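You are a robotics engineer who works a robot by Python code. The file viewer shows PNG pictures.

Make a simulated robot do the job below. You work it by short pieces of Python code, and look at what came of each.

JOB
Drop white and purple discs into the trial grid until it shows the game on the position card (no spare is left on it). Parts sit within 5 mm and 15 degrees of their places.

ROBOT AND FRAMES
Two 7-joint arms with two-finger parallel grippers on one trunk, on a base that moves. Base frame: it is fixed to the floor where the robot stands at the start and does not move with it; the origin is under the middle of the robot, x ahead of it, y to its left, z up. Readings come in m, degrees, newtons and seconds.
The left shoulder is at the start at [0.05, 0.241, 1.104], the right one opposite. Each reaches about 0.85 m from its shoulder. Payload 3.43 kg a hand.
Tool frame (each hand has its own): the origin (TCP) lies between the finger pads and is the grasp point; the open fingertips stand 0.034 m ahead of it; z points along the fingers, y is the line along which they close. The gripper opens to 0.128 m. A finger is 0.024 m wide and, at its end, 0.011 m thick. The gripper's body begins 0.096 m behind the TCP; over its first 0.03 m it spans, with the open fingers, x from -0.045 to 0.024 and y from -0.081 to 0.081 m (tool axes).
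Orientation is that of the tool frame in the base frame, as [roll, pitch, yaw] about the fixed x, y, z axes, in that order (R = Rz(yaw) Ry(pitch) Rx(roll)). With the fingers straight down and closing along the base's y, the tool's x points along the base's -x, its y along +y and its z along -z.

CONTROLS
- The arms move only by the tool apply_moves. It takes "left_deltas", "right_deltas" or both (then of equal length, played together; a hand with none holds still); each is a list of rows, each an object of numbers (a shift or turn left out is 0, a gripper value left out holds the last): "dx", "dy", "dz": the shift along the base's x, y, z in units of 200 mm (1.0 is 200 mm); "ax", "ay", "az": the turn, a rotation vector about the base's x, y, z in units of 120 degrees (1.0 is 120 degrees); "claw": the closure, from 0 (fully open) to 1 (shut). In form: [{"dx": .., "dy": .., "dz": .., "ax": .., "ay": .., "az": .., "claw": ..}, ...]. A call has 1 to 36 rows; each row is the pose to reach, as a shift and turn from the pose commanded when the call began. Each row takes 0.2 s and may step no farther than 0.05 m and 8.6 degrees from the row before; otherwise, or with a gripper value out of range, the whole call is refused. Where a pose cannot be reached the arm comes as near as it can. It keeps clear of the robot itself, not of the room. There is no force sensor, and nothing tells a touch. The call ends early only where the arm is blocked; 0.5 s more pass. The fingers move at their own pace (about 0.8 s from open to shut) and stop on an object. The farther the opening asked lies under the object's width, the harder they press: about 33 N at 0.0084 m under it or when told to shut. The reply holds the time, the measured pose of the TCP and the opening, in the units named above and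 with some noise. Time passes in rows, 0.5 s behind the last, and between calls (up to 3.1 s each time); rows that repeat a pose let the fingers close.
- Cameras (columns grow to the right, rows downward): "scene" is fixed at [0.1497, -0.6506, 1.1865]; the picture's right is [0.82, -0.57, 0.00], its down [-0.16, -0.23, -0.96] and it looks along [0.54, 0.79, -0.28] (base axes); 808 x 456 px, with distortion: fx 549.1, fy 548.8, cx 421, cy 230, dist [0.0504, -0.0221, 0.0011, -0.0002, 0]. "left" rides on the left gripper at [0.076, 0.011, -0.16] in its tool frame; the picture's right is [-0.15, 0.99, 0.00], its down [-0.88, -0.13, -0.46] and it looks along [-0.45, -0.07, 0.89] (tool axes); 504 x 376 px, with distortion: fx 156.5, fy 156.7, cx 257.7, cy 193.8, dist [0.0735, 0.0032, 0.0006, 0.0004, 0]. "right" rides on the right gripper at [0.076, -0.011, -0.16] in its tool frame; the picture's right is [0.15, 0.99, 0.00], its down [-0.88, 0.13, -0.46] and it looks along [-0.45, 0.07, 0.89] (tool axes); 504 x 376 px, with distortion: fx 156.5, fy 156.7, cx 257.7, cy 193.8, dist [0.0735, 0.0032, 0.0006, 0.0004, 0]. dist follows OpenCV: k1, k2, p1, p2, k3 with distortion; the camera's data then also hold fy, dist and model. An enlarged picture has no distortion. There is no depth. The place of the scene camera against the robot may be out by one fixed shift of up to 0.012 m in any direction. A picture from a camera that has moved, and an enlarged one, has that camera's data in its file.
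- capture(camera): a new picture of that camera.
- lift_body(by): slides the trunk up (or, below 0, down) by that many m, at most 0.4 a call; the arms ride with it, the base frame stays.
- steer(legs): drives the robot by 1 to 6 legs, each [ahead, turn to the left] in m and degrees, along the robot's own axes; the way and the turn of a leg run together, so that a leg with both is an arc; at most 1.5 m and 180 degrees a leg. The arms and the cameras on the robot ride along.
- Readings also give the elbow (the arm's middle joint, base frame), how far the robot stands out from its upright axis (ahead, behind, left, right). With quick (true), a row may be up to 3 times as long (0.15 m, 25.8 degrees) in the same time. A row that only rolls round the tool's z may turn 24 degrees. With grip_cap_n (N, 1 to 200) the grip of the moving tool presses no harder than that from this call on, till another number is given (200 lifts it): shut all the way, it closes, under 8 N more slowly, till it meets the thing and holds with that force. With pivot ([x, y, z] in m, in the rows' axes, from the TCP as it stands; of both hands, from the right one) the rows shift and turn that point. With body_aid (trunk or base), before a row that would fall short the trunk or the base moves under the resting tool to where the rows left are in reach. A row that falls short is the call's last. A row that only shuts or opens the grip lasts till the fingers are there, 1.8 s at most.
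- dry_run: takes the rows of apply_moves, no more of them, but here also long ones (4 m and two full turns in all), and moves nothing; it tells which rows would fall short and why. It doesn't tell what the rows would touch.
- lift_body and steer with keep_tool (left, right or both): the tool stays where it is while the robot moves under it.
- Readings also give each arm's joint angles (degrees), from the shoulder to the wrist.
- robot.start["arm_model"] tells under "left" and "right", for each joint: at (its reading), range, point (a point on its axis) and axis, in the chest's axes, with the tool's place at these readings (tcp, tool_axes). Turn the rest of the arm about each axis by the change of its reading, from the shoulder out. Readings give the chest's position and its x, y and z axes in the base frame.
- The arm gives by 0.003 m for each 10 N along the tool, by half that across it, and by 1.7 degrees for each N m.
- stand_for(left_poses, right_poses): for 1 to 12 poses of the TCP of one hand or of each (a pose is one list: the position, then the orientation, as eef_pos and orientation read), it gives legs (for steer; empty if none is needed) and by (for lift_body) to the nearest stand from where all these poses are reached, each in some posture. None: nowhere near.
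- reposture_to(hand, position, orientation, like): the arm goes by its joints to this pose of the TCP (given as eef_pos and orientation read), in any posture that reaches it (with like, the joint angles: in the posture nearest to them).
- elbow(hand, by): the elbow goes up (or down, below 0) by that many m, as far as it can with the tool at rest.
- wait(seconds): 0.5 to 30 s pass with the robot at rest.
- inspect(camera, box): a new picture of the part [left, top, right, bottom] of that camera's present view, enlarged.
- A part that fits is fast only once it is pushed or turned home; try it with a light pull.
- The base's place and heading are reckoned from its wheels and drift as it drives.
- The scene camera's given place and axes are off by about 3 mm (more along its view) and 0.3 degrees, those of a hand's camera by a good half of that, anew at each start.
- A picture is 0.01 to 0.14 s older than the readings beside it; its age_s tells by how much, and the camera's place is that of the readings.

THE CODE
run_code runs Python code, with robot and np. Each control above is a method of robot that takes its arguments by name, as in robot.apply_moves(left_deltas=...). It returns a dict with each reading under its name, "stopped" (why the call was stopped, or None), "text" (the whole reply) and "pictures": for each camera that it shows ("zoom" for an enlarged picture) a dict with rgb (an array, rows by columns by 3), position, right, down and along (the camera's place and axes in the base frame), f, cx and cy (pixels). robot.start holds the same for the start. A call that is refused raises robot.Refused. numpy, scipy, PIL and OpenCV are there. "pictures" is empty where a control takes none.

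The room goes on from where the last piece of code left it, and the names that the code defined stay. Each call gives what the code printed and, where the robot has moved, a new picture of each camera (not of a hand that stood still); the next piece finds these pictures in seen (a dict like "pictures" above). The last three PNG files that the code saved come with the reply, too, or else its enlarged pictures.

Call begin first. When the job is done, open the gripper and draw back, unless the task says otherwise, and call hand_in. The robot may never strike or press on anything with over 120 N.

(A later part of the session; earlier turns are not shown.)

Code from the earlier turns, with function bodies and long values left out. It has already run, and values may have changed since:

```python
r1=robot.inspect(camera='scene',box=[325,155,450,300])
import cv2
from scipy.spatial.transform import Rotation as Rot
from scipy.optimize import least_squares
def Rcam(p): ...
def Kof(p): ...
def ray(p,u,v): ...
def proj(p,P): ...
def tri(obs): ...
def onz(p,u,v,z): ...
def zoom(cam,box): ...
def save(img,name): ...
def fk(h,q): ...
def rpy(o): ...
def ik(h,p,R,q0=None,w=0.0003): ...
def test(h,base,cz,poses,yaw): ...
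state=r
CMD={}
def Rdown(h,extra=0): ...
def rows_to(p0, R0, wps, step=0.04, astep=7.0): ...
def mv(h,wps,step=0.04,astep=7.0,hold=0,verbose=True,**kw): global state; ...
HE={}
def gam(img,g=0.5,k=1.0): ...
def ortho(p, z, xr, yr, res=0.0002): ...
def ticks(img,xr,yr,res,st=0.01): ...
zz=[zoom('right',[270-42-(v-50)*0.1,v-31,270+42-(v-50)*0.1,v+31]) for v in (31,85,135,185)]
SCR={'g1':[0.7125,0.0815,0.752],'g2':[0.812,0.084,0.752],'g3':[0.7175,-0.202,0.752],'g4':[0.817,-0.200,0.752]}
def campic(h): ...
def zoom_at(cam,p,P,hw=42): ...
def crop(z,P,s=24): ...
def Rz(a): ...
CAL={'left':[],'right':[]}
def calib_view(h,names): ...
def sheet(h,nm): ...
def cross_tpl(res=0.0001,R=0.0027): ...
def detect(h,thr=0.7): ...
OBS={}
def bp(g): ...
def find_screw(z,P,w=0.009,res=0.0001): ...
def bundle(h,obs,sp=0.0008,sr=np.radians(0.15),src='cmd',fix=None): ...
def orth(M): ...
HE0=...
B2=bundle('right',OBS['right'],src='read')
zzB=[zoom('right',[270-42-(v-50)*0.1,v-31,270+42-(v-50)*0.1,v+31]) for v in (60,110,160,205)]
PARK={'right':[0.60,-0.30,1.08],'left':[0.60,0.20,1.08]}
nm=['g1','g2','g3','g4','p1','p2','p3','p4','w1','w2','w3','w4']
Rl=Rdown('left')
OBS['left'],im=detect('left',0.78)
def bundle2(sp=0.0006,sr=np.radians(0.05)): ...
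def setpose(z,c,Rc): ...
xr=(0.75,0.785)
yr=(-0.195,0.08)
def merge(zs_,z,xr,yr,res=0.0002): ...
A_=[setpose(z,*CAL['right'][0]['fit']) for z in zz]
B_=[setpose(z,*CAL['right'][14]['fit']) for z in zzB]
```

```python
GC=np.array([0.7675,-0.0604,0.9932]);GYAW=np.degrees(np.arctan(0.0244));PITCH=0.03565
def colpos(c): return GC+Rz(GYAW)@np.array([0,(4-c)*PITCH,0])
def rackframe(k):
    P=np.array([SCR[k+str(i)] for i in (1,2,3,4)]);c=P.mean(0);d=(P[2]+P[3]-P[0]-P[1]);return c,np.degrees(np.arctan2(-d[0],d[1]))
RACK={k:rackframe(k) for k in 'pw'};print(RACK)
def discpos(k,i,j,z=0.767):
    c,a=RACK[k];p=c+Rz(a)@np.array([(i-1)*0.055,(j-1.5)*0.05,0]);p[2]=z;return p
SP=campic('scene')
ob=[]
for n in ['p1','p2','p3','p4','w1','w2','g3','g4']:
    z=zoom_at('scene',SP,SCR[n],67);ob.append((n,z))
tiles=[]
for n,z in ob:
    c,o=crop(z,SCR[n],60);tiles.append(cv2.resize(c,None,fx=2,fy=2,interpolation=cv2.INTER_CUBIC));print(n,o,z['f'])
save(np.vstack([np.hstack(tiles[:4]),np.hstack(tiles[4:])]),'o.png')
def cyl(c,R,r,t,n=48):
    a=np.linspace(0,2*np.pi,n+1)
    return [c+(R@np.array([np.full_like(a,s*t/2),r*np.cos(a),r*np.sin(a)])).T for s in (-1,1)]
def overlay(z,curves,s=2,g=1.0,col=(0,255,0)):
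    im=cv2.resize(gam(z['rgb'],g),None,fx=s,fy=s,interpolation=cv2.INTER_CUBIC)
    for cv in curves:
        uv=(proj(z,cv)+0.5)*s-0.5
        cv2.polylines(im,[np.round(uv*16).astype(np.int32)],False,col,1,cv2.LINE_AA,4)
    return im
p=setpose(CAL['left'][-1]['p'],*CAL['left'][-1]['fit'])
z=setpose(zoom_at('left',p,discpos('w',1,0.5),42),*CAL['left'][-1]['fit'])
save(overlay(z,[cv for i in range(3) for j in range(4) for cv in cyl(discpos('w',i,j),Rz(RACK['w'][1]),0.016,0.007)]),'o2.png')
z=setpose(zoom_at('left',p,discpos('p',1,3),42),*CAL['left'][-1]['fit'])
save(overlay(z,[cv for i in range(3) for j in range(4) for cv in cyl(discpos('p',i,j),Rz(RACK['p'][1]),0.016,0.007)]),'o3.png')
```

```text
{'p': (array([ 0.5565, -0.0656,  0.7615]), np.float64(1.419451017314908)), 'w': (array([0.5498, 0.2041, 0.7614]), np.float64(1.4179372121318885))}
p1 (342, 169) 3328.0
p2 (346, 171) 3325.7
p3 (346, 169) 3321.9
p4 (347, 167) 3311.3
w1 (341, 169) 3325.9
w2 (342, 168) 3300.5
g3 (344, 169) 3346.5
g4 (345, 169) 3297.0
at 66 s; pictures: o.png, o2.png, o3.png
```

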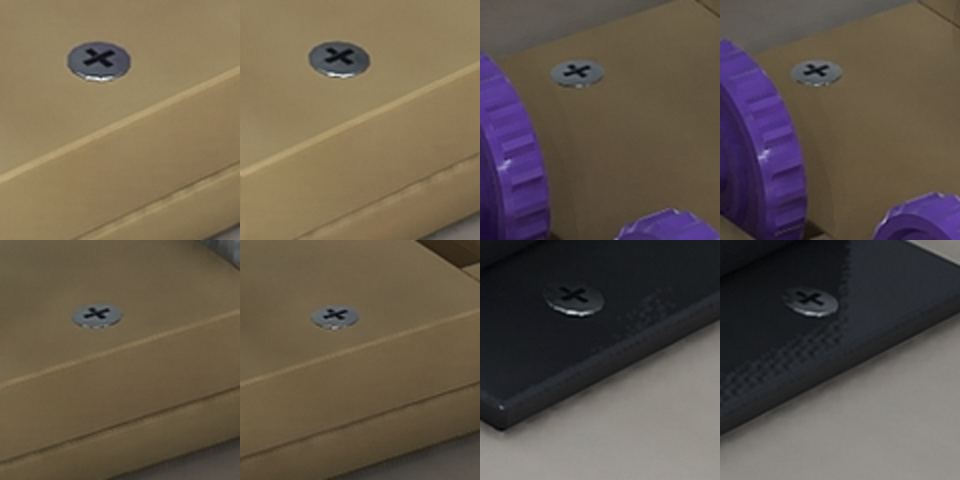

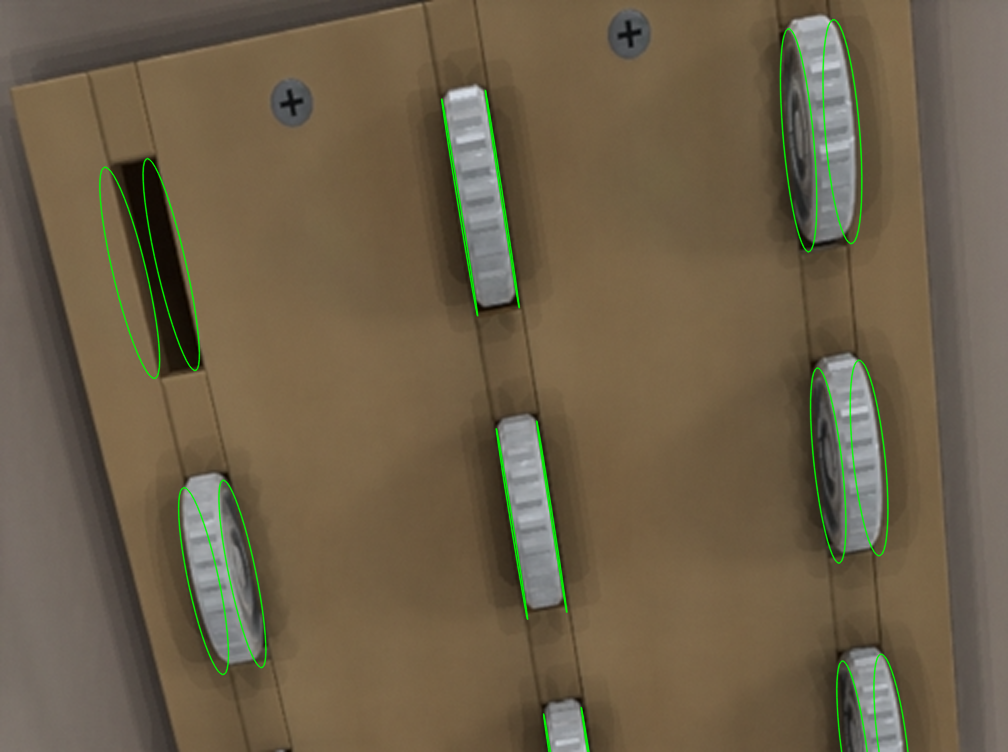

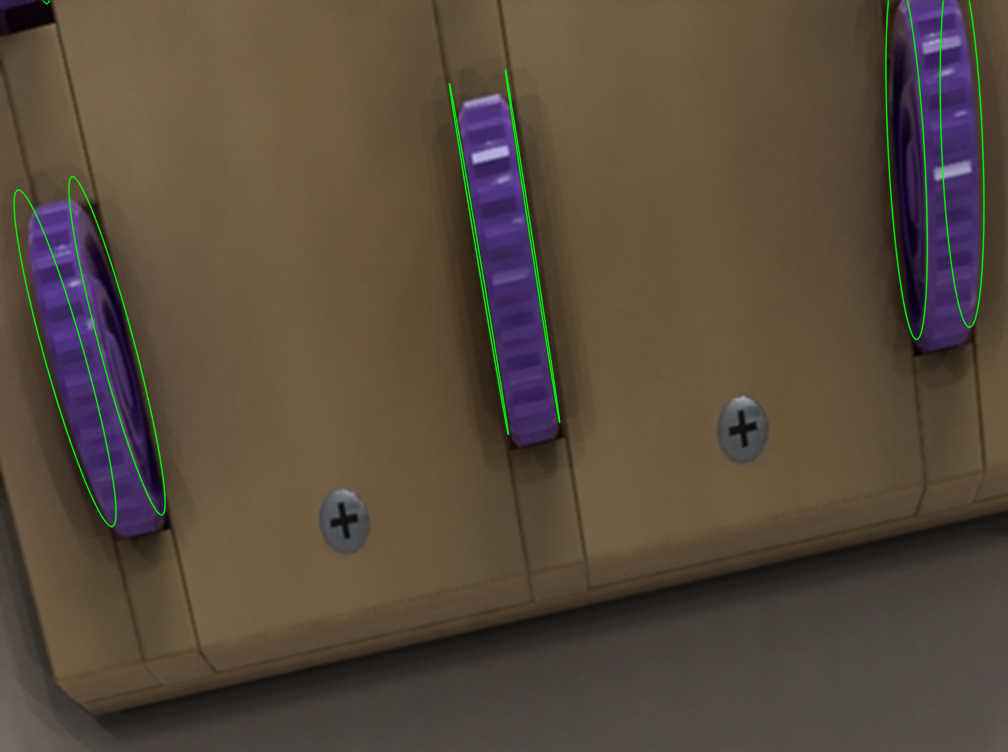

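```python
px=[(98,57),(98,56),(97,71),(95,70),(96,74),(95,74),(94,56),(92,59)]
sob=[]
for (n,z),(u,v) in zip(ob,px):
    c,o=crop(z,SCR[n],60);uu=o[0]+(u+0.5)/2-0.5;vv=o[1]+(v+0.5)/2-0.5
    sob.append((np.array(SCR[n]),(uu-z['cx'])/z['f'],(vv-z['cy'])/z['f']))
def pnp(obs,c0,R0,sp=0.01,sr=np.radians(0.5),so=0.0002):
    X=np.array([o[0] for o in obs]);ab=np.array([o[1:] for o in obs])
    def f(x):
        C=(X-c0-x[:3])@(R0@Rot.from_rotvec(x[3:]).as_matrix()).T
        return np.r_[((C[:,:2]/C[:,2:]-ab)/so).ravel(),x[:3]/sp,x[3:]/sr]
    s=least_squares(f,np.zeros(6),x_scale=1e-3,loss='soft_l1',f_scale=3)
    return c0+s.x[:3],R0@Rot.from_rotvec(s.x[3:]).as_matrix(),s
c,Rc,s=pnp(sob,SP['position'],Rcam(SP));print(s.x[:3]*1000,np.degrees(s.x[3:]),s.fun[:16])
SCP=(c,Rc);SPc=setpose(SP,c,Rc)
def szoom(P,hw=67): return setpose(zoom_at('scene',SPc,P,hw),*SCP)
def slotrect(c,w=0.0083,l=0.0338): 
    return colpos(c)+(Rz(GYAW)@np.array([[-w/2,-l/2,0],[-w/2,l/2,0],[w/2,l/2,0],[w/2,-l/2,0],[-w/2,-l/2,0]]).T).T
z=szoom(discpos('p',0,0.5));save(overlay(z,[cv for i in range(3) for j in range(4) for cv in cyl(discpos('p',i,j,0.7635),Rz(RACK['p'][1]),0.016,0.0066)],s=1.5),'o.png')
z=szoom(colpos(4),75);save(overlay(z,[slotrect(c) for c in (1,3,5,7)],s=1.5,g=0.6),'o2.png')
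```

```text
[-1.1861 -1.4512 -5.2988] [ 0.0075 -0.1117  0.2862] [-0.1292 -0.0766  0.1185  0.6546 -0.3666 -0.5176  0.8097  0.0939 -0.2852 -0.0611  0.0481  0.3175 -0.1179 -0.5963 -0.0213  0.1898]
at 66 s; pictures: o.png, o2.png
```

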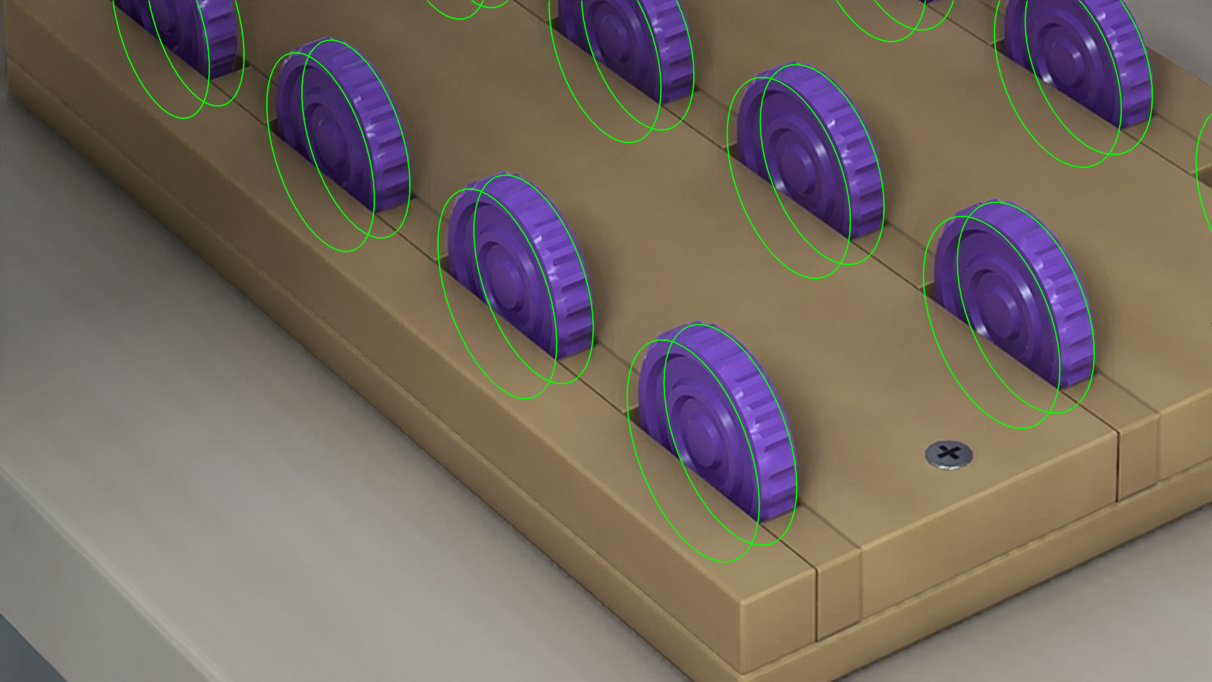

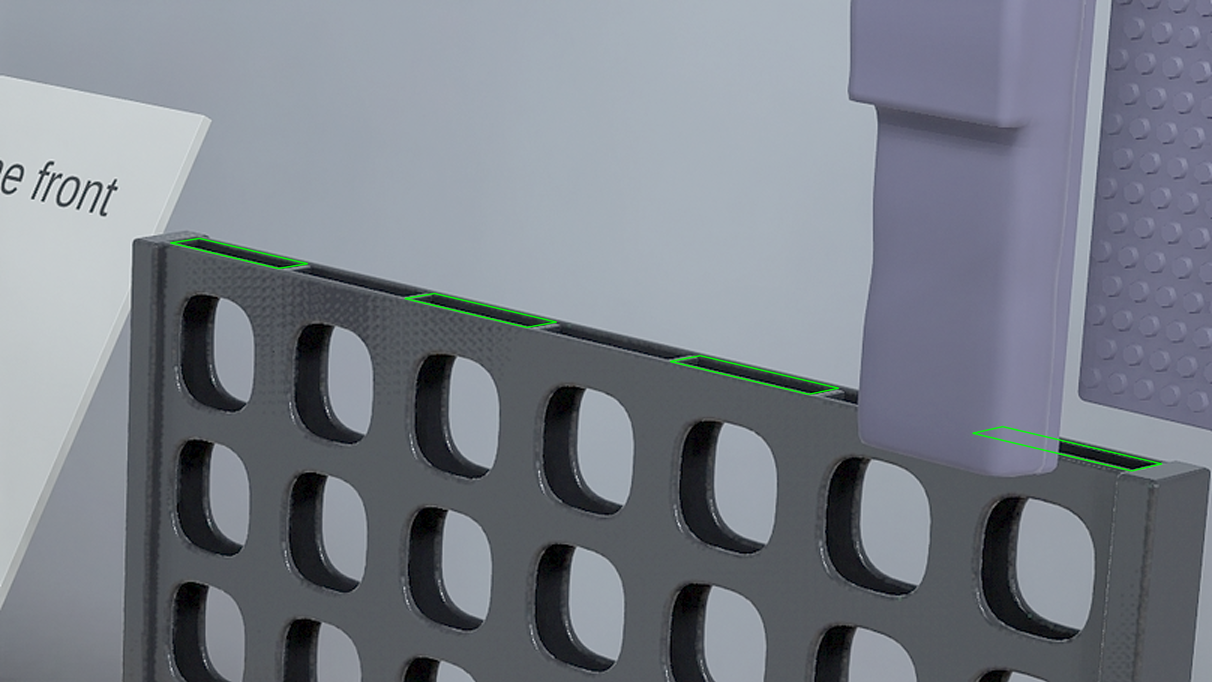

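```python
cz=r1['pictures']['zoom']['rgb']
src=np.float32([[372,55],[538,99],[428,355],[272,279]]);dst=np.float32([[50,50],[410,50],[410,350],[50,350]])
Hh=cv2.getPerspectiveTransform(src,dst);w=cv2.warpPerspective(cz,Hh,(460,460));save(w,'o.png')
CARD={}
for c in range(7):
    s=''
    for r_ in range(6):
        m=w[350-60*r_-6:350-60*r_+6,50+60*c-6:50+60*c+6].reshape(-1,3).mean(0)
        s+='W' if m.min()>150 else ('P' if m[2]>110 else '.')
    CARD[c+1]=s
print(CARD)
z=szoom([0.77,-0.14,0.80],67);save(overlay(z,[],s=1.5,g=0.5),'o2.png')
z=szoom([0.765,0.02,0.81],67);save(overlay(z,[],s=1.5,g=0.5),'o3.png')
```

```text
{1: 'W.....', 2: 'PW....', 3: 'WPPW..', 4: 'PWWPW.', 5: 'PPWP..', 6: 'WWP...', 7: 'P.....'}
at 66 s; pictures: o.png, o2.png, o3.png
```

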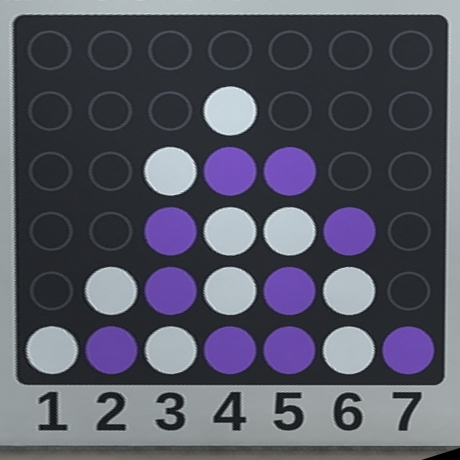

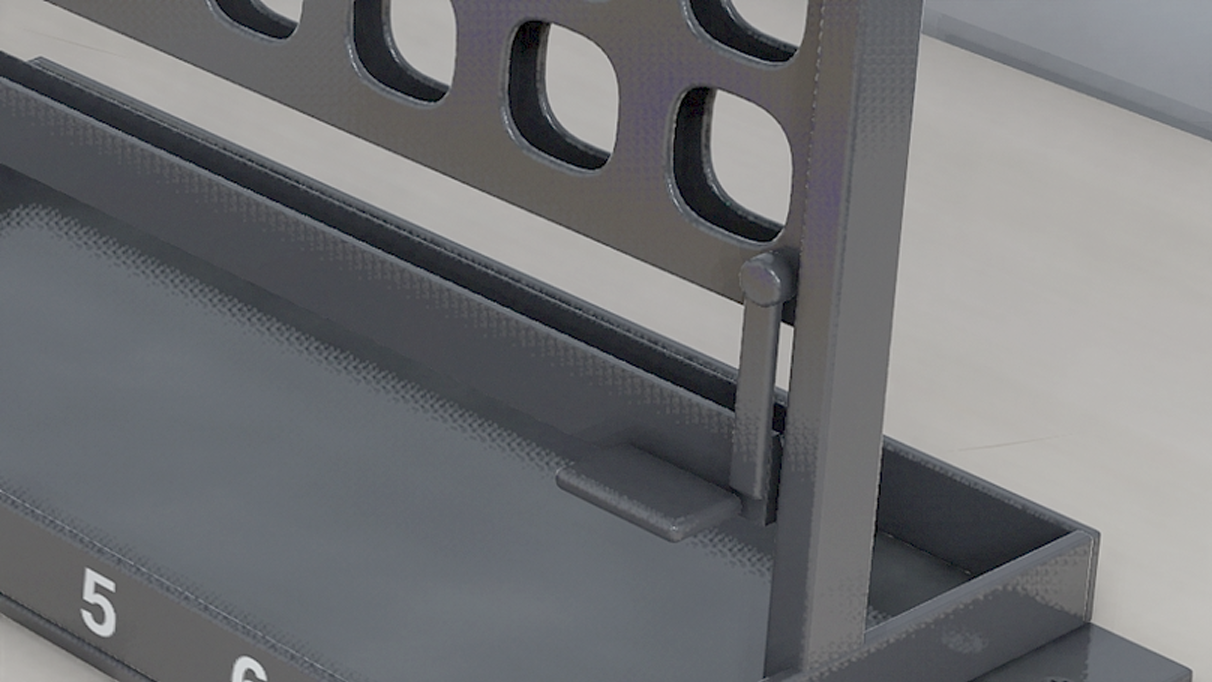

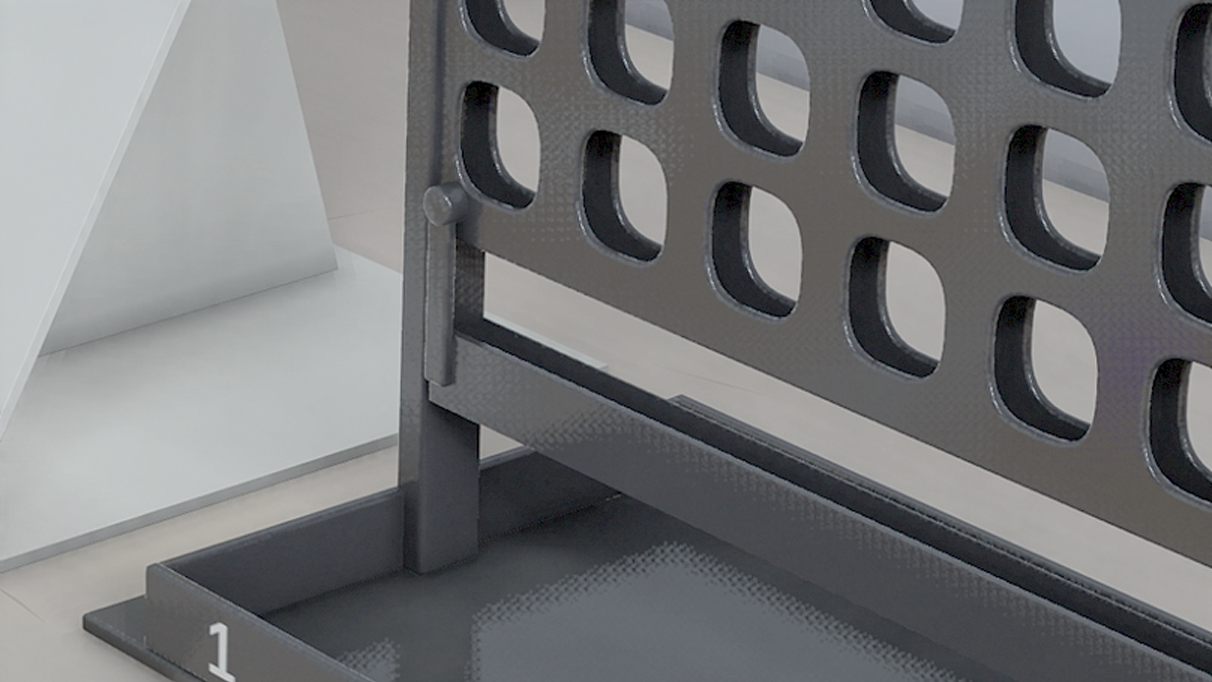

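```python
DZ=0.7645;DR=0.0157;DT=0.0065
def guess_cam(h,p):
    t0,R0=HE0[h];Rt=Rcam(p).T@R0;pt=p['position']-Rt@t0
    pt=0.5*(pt+np.array(state[h+'_eef_pos']))
    return pt+Rt@HE[h][0],HE[h][1]@Rt.T
def locate(h,nmax=6,verbose=True):
    p=campic(h);c,Rc=guess_cam(h,p);pp=setpose(p,c,Rc);obs=[];cand=[]
    for n,X in SCR.items():
        if (Rc@(np.array(X)-c))[2]<0.05: continue
        u,v=proj(pp,X)[0]
        if not(8<u<496 and 8<v<218): continue
        if v>165 and 205<u<310 and abs(u-257)>4: continue
        cand.append((np.linalg.norm(np.array(X)-c),n))
    cand.sort();zs_=[];used=[]
    for _,n in cand:
        z=None
        for z_ in zs_:
            u,v=proj(z_,SCR[n])[0]
            if 25<u<479 and 25<v<351: z=z_
        if z is None:
            if len(zs_)>=nmax: continue
            z=setpose(zoom_at(h,pp,SCR[n]),c,Rc);zs_.append(z)
        uv,s,_,Q=find_screw(z,SCR[n],w=0.006)
        if s>0.82: obs.append((np.array(SCR[n]),(uv[0]-z['cx'])/z['f'],(uv[1]-z['cy'])/z['f']));used.append(n)
    if len(obs)>=2:
        c2,R2,s=pnp(obs,c,Rc,sp=0.0006,sr=np.radians(0.05));rms=np.sqrt(np.mean(s.fun[:2*len(obs)]**2))
    else: c2,R2,rms=c,Rc,-1
    Rt=R2.T@HE[h][1];pt=c2-Rt@HE[h][0]
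    if verbose: print('  locate',used,'rms %.2f'%rms,'vs read',np.round((c2-c)*1000,2),'tool',pt,'vs cmd',np.round((pt-CMD[h][0])*1000,2),np.round(np.degrees(Rot.from_matrix(Rt@CMD[h][1].T).as_rotvec()),2))
    return dict(pic=setpose(p,c2,R2),cam=(c2,R2),p=pt,R=Rt,n=len(obs),rms=rms)
def hzoom(h,L,P,hw=42): return setpose(zoom_at(h,L['pic'],P,hw),*L['cam'])
def fingers(L,w,h=0.03):
    out=[]
    for s in (-1,1):
        out.append(L['p']+(L['R']@np.array([[-0.012,s*w/2,0.034-h],[-0.012,s*w/2,0.034],[0.012,s*w/2,0.034],[0.012,s*w/2,0.034-h]]).T).T)
        out.append(L['p']+(L['R']@np.array([[-0.012,s*w/2,0.034],[-0.012,s*(w/2+0.011),0.034],[0.012,s*(w/2+0.011),0.034],[0.012,s*w/2,0.034]]).T).T)
    return out
OFF={'left':np.array([0.0001,0.0012,0.0004]),'right':np.array([0,0.0001,-0.0014])}
RW={h:Rz(GYAW)@Rdown(h) for h in ('left','right')}
mv('left',[([0.60,0.22,1.08],RW['left'],0.83)])
d=discpos('p',1,1,DZ)
mv('right',[([d[0],d[1],0.90],RW['right'],0.83),(np.array([d[0],d[1],0.822])-OFF['right'],None,None)],hold=2)
L=locate('right')
cur=cyl(d,Rz(GYAW),DR,DT)+fingers(L,state['right_width'])
save(overlay(hzoom('right',L,d+[0,0,0.02]),cur),'o.png')
save(overlay(szoom(d+[0,0,0.025]),cur,s=1.5),'o2.png')
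```

```text
left cmd [0.6  0.22 1.08] err mm [-0.6  0.3  1.5] deg [-0.19 -0.3   0.  ] w 0.0219 chest [0.2324, -0.0592, 1.1851] stopped None
right cmd [ 0.5571 -0.0907  0.8234] err mm [ 0.7  0.9 -0.2] deg [ 0.2  0.1 -0.3] w 0.0217 chest [0.233, -0.0593, 1.185] stopped None
  locate ['p3', 'p4', 'g1'] rms 0.76 vs read [ 0.06  1.1  -1.06] tool [ 0.558  -0.0884  0.8214] vs cmd [ 0.94  2.34 -1.99] [ 0.19 -0.03 -0.32]
at 70 s; pictures: scene, right, left, o.png, o2.png
```

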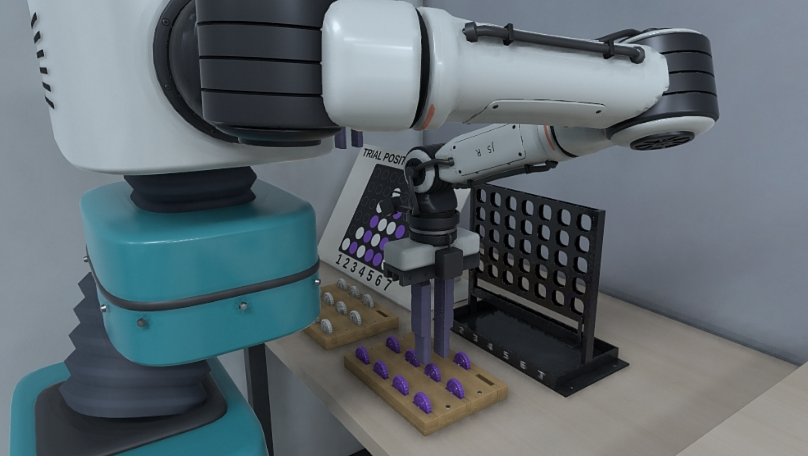

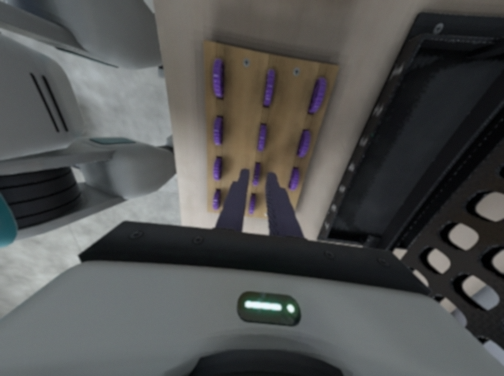

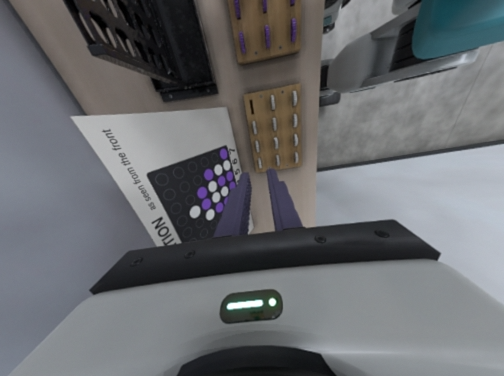

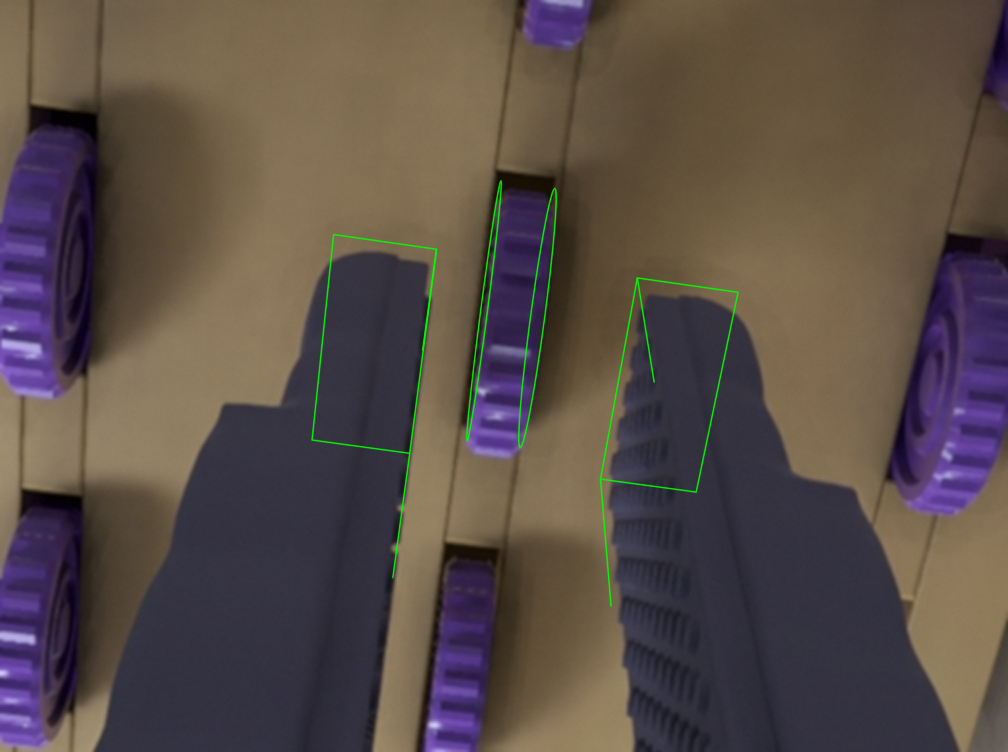

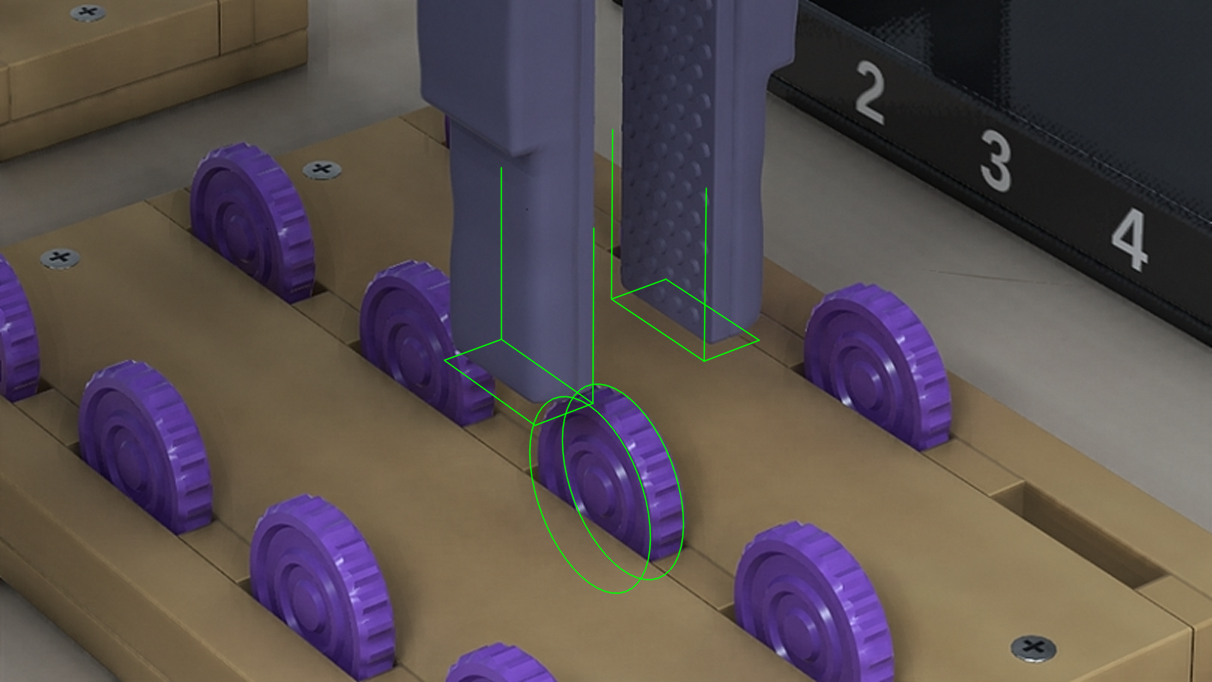

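```python
def nudge(h,dp,dR=None,c=None,step=0.01,hold=1,**kw):
    p,R=CMD[h];return mv(h,[(p+np.array(dp),R if dR is None else dR@R,c)],step=step,hold=hold,**kw)
tgt=np.array([d[0],d[1]-0.0007,0.7995])
nudge('right',tgt-L['p'],step=0.008,hold=2)
L=locate('right')
e=tgt-L['p'];print('left to go',e*1000)
cur=cyl(d,Rz(GYAW),DR,DT)+fingers(L,state['right_width'])
save(overlay(hzoom('right',L,d+[0,0,0.01]),cur),'o.png')
save(overlay(szoom(d+[0,0,0.015]),cur,s=1.5),'o2.png')
```

```text
right cmd [ 0.5562 -0.0936  0.8015] err mm [ 2.1  1.9 -0.3] deg [ 0.2  0.1 -0.3] w 0.0217 chest [0.2329, -0.0595, 1.1841] stopped None
  locate ['p3', 'p4', 'g1'] rms 0.86 vs read [-1.05 -0.23 -0.99] tool [ 0.5565 -0.0914  0.7996] vs cmd [ 0.38  2.28 -1.92] [ 0.3  -0.04 -0.31]
left to go [ 0.5534  0.0605 -0.0639]
at 71 s; pictures: scene, right, o.png, o2.png
```

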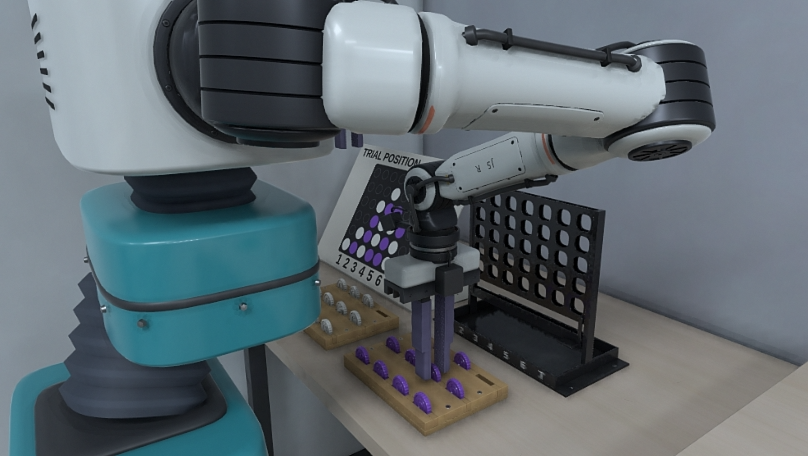

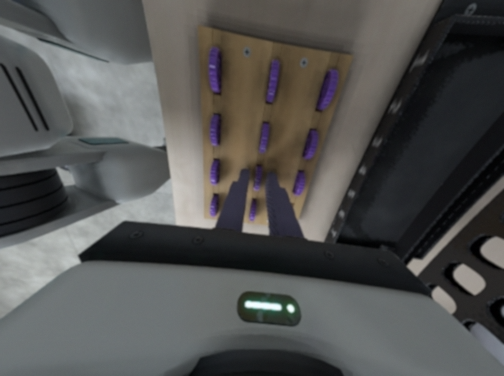

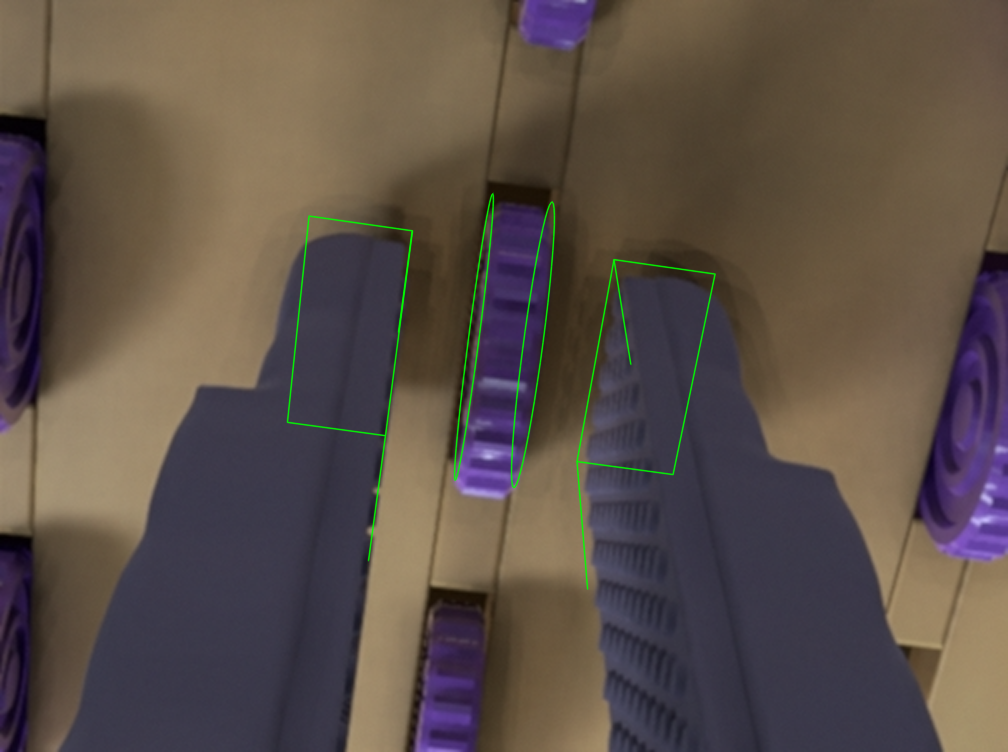

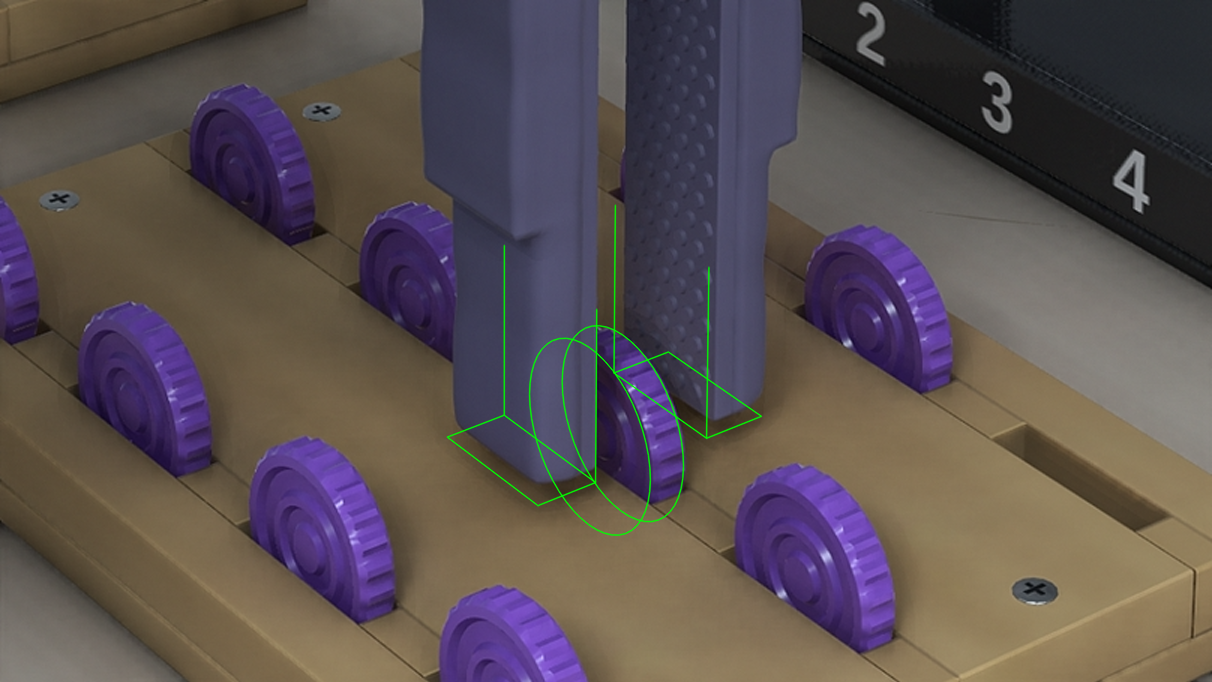

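```python
nudge('right',[0.0003,0,0],c=1.0,hold=5,grip_cap_n=15)
L=locate('right')
print('disc in tool',L['R'].T@(d-L['p']))
dT0=L['R'].T@(d-L['p'])
nudge('right',[0,0,0.03],step=0.008,hold=1)
nudge('right',[0,0,0.05],step=0.025,hold=1)
L=locate('right')
dd=L['p']+L['R']@dT0
Rd=L['R']@rpy([0,0,90])
cur=cyl(dd,Rd,DR,DT)+fingers(L,state['right_width'])
hz=hzoom('right',L,dd);sz=szoom(dd)
save(overlay(hz,cur),'o.png')
save(overlay(sz,cur,s=1.5),'o2.png')
```

```text
right cmd [ 0.5565 -0.0936  0.8015] err mm [ 0.4 -0.7 -1.7] deg [ 0.1 -0.1  0.2] w 0.0056 chest [0.2329, -0.0596, 1.1841] stopped None
  locate ['p3', 'p4', 'g1'] rms 0.82 vs read [ 0.37  0.73 -0.18] tool [ 0.5569 -0.0925  0.7995] vs cmd [ 0.44  1.15 -1.97] [ 0.19 -0.03  0.2 ]
disc in tool [0.0018 0.0002 0.035 ]
right cmd [ 0.5565 -0.0936  0.8315] err mm [-0.8 -0.2  0.2] deg [ 0.11 -0.2   0.2 ] w 0.0056 chest [0.2329, -0.0596, 1.1841] stopped None
right cmd [ 0.5565 -0.0936  0.8815] err mm [0.4 0.1 0. ] deg [-0.01  0.2   0.2 ] w 0.0056 chest [0.233, -0.0596, 1.1841] stopped None
  locate ['p3', 'p4', 'g1'] rms 0.50 vs read [ 0.02  0.26 -1.23] tool [ 0.5565 -0.0924  0.8799] vs cmd [ 0.04  1.25 -1.57] [0.06 0.09 0.13]
at 75 s; pictures: scene, right, o.png, o2.png
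```

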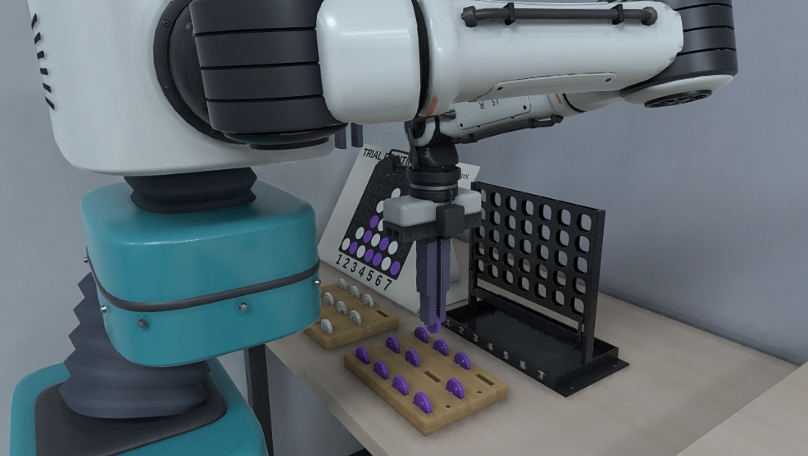

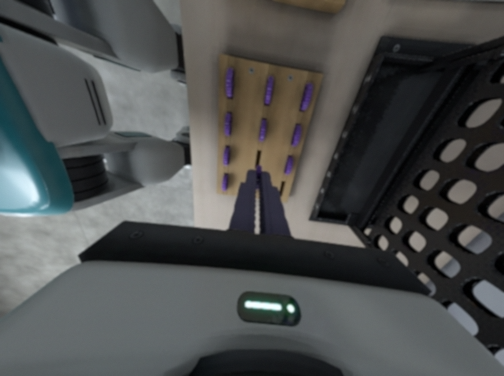

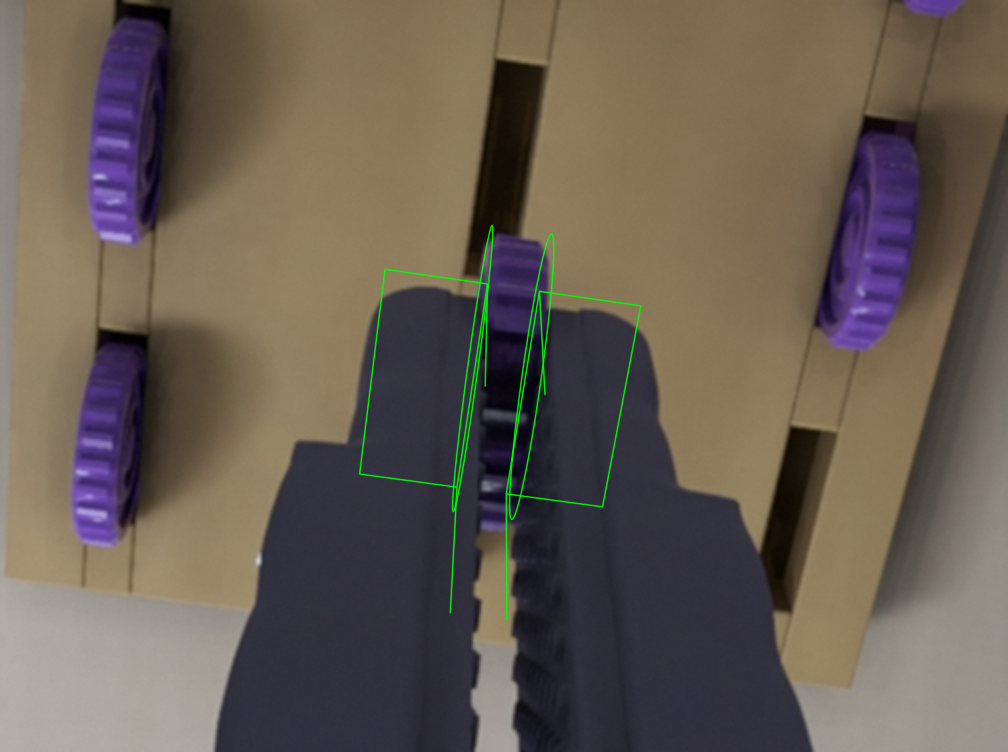

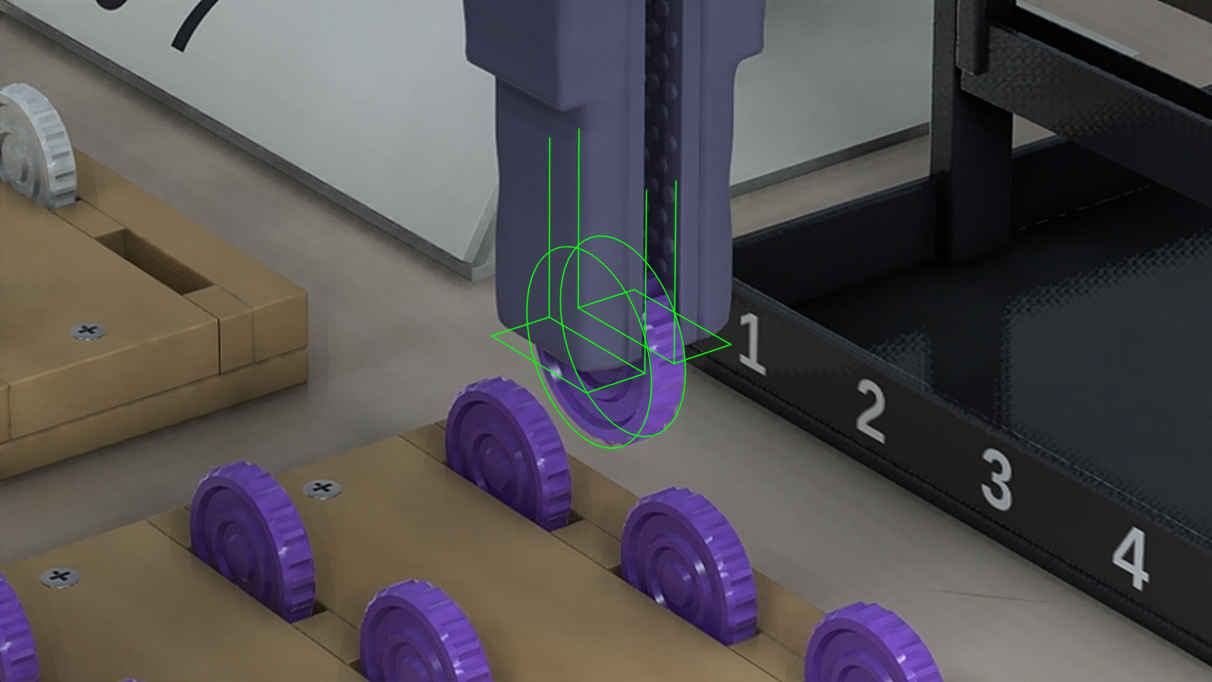

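```python
DIT={'right':np.array([0.0008,0.0001,0.035])}
def tool_for(h,c,gap):
    # tool position putting the disc's bottom gap above the top of column c
    return colpos(c)+[0,0,DR+gap]-RW[h]@DIT[h]
def disc_now(h,L): return L['p']+L['R']@DIT[h]
def aim_err(h,L,c):
    e=Rz(-GYAW)@(disc_now(h,L)-colpos(c));e[2]-=DR
    ea=np.degrees(Rot.from_matrix(L['R']@RW[h].T).as_rotvec())
    print('  disc vs slot mm',np.round(e*1000,2),'deg',np.round(ea,2));return e,ea
def show_slot(h,L,c,scene=True):
    dd=disc_now(h,L);cur=cyl(dd,L['R']@rpy([0,0,90]),DR,DT)+[slotrect(k) for k in (c-1,c,c+1) if 1<=k<=7]
    hz=hzoom(h,L,colpos(c)+[0,0,0.012]+0.008*L['R'][:,0])
    a=overlay(hz,cur,g=0.55)[:,250:760];b=overlay(hz,[],g=0.55)[:,250:760]
    save(np.hstack([a,b]),'o.png')
    if scene:
        sz=szoom(dd);a=overlay(sz,cur,g=0.7)[200:700,500:1100];b=overlay(sz,[],g=0.7)[200:700,500:1100]
        save(np.hstack([a,b]),'o2.png')
h='right';T=tool_for(h,4,0.005)-OFF[h]
mv(h,[([0.60,T[1],1.075],RW[h],None),([T[0],T[1],1.075],None,None),(T+[0,0,0.01],None,None),(T,None,None)],hold=2)
L=locate(h);aim_err(h,L,4);show_slot(h,L,4)
```

```text
right cmd [ 0.7674 -0.0613  1.0503] err mm [-0.2 -0.2 -0.3] deg [-0.01  0.2   0.2 ] w 0.0056 chest [0.2335, -0.0588, 1.1857] stopped None
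  locate ['g1', 'g2', 'p4', 'w2', 'p3', 'p2', 'w1', 'p1'] rms 0.61 vs read [ 0.22  0.84 -0.38] tool [ 0.7673 -0.0608  1.0487] vs cmd [-0.08  0.55 -1.63] [0.07 0.02 0.11]
  disc vs slot mm [-0.08  0.49  4.77] deg [0.07 0.02 0.11]
at 78 s; pictures: scene, right, o.png, o2.png
```

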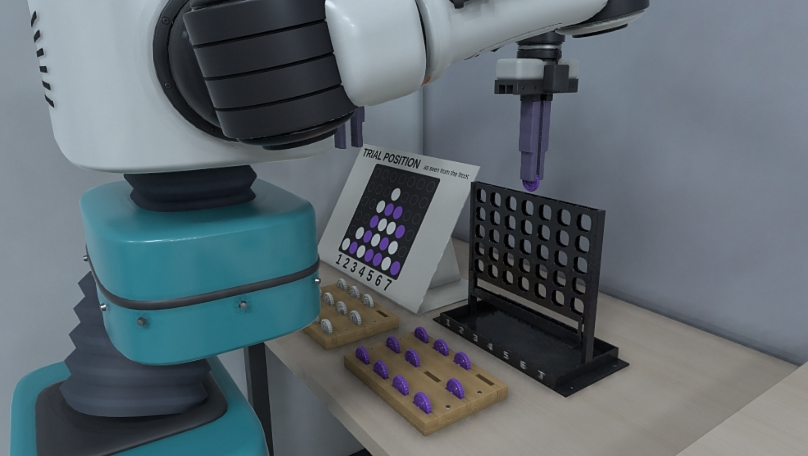

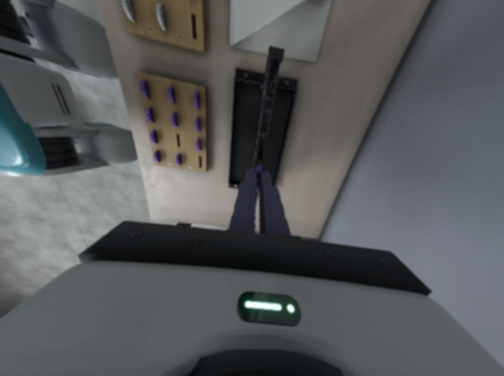

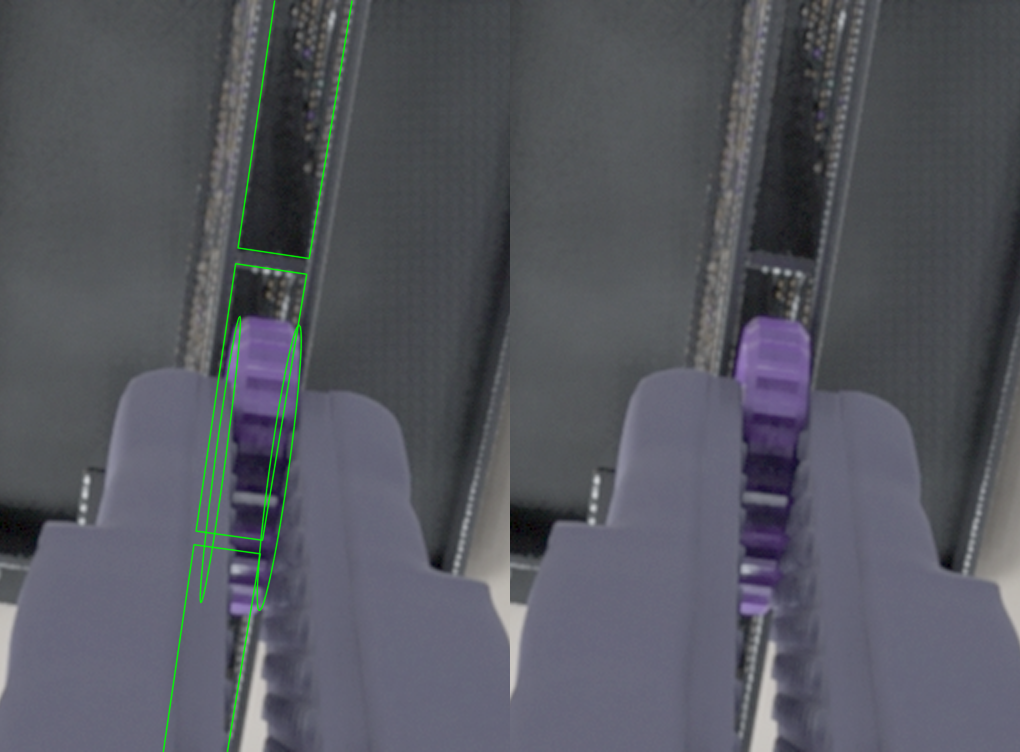

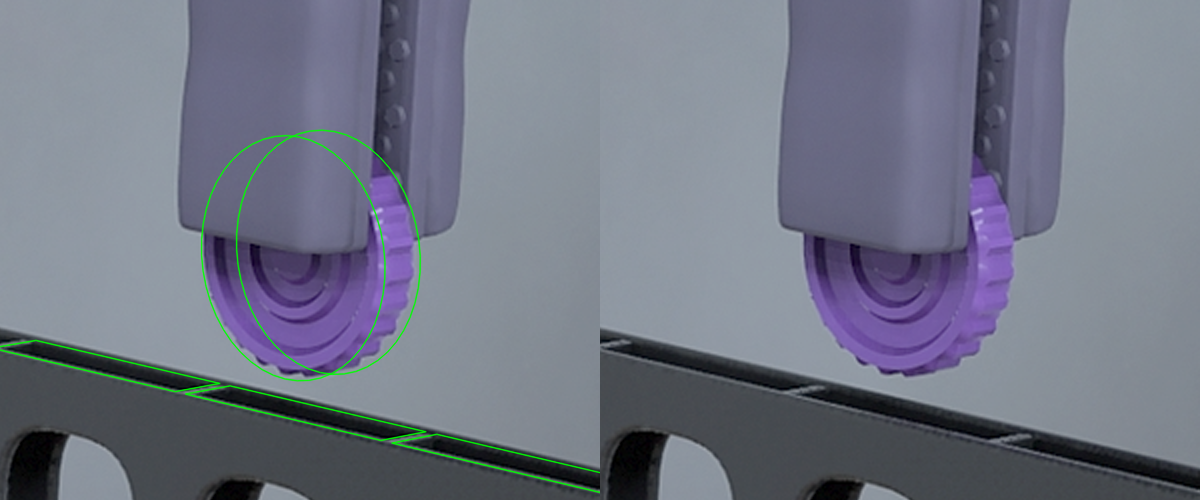

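```python
nudge(h,[0.0001,-0.0004,-0.0158],step=0.004,hold=1)
L=locate(h);aim_err(h,L,4);show_slot(h,L,4)
```

```text
right cmd [ 0.7675 -0.0617  1.0345] err mm [-1.1  0.4 -0.5] deg [-0.01  0.2   0.2 ] w 0.0056 chest [0.2335, -0.0588, 1.1857] stopped None
  locate ['g1', 'g2', 'p4', 'w2', 'p3', 'p2', 'w1', 'p1'] rms 0.44 vs read [ 0.57  0.41 -1.05] tool [ 0.7678 -0.0609  1.0323] vs cmd [ 0.29  0.82 -2.24] [0.02 0.1  0.17]
  disc vs slot mm [  0.33   0.32 -11.64] deg [0.02 0.1  0.17]
at 80 s; pictures: scene, right, o.png, o2.png
```

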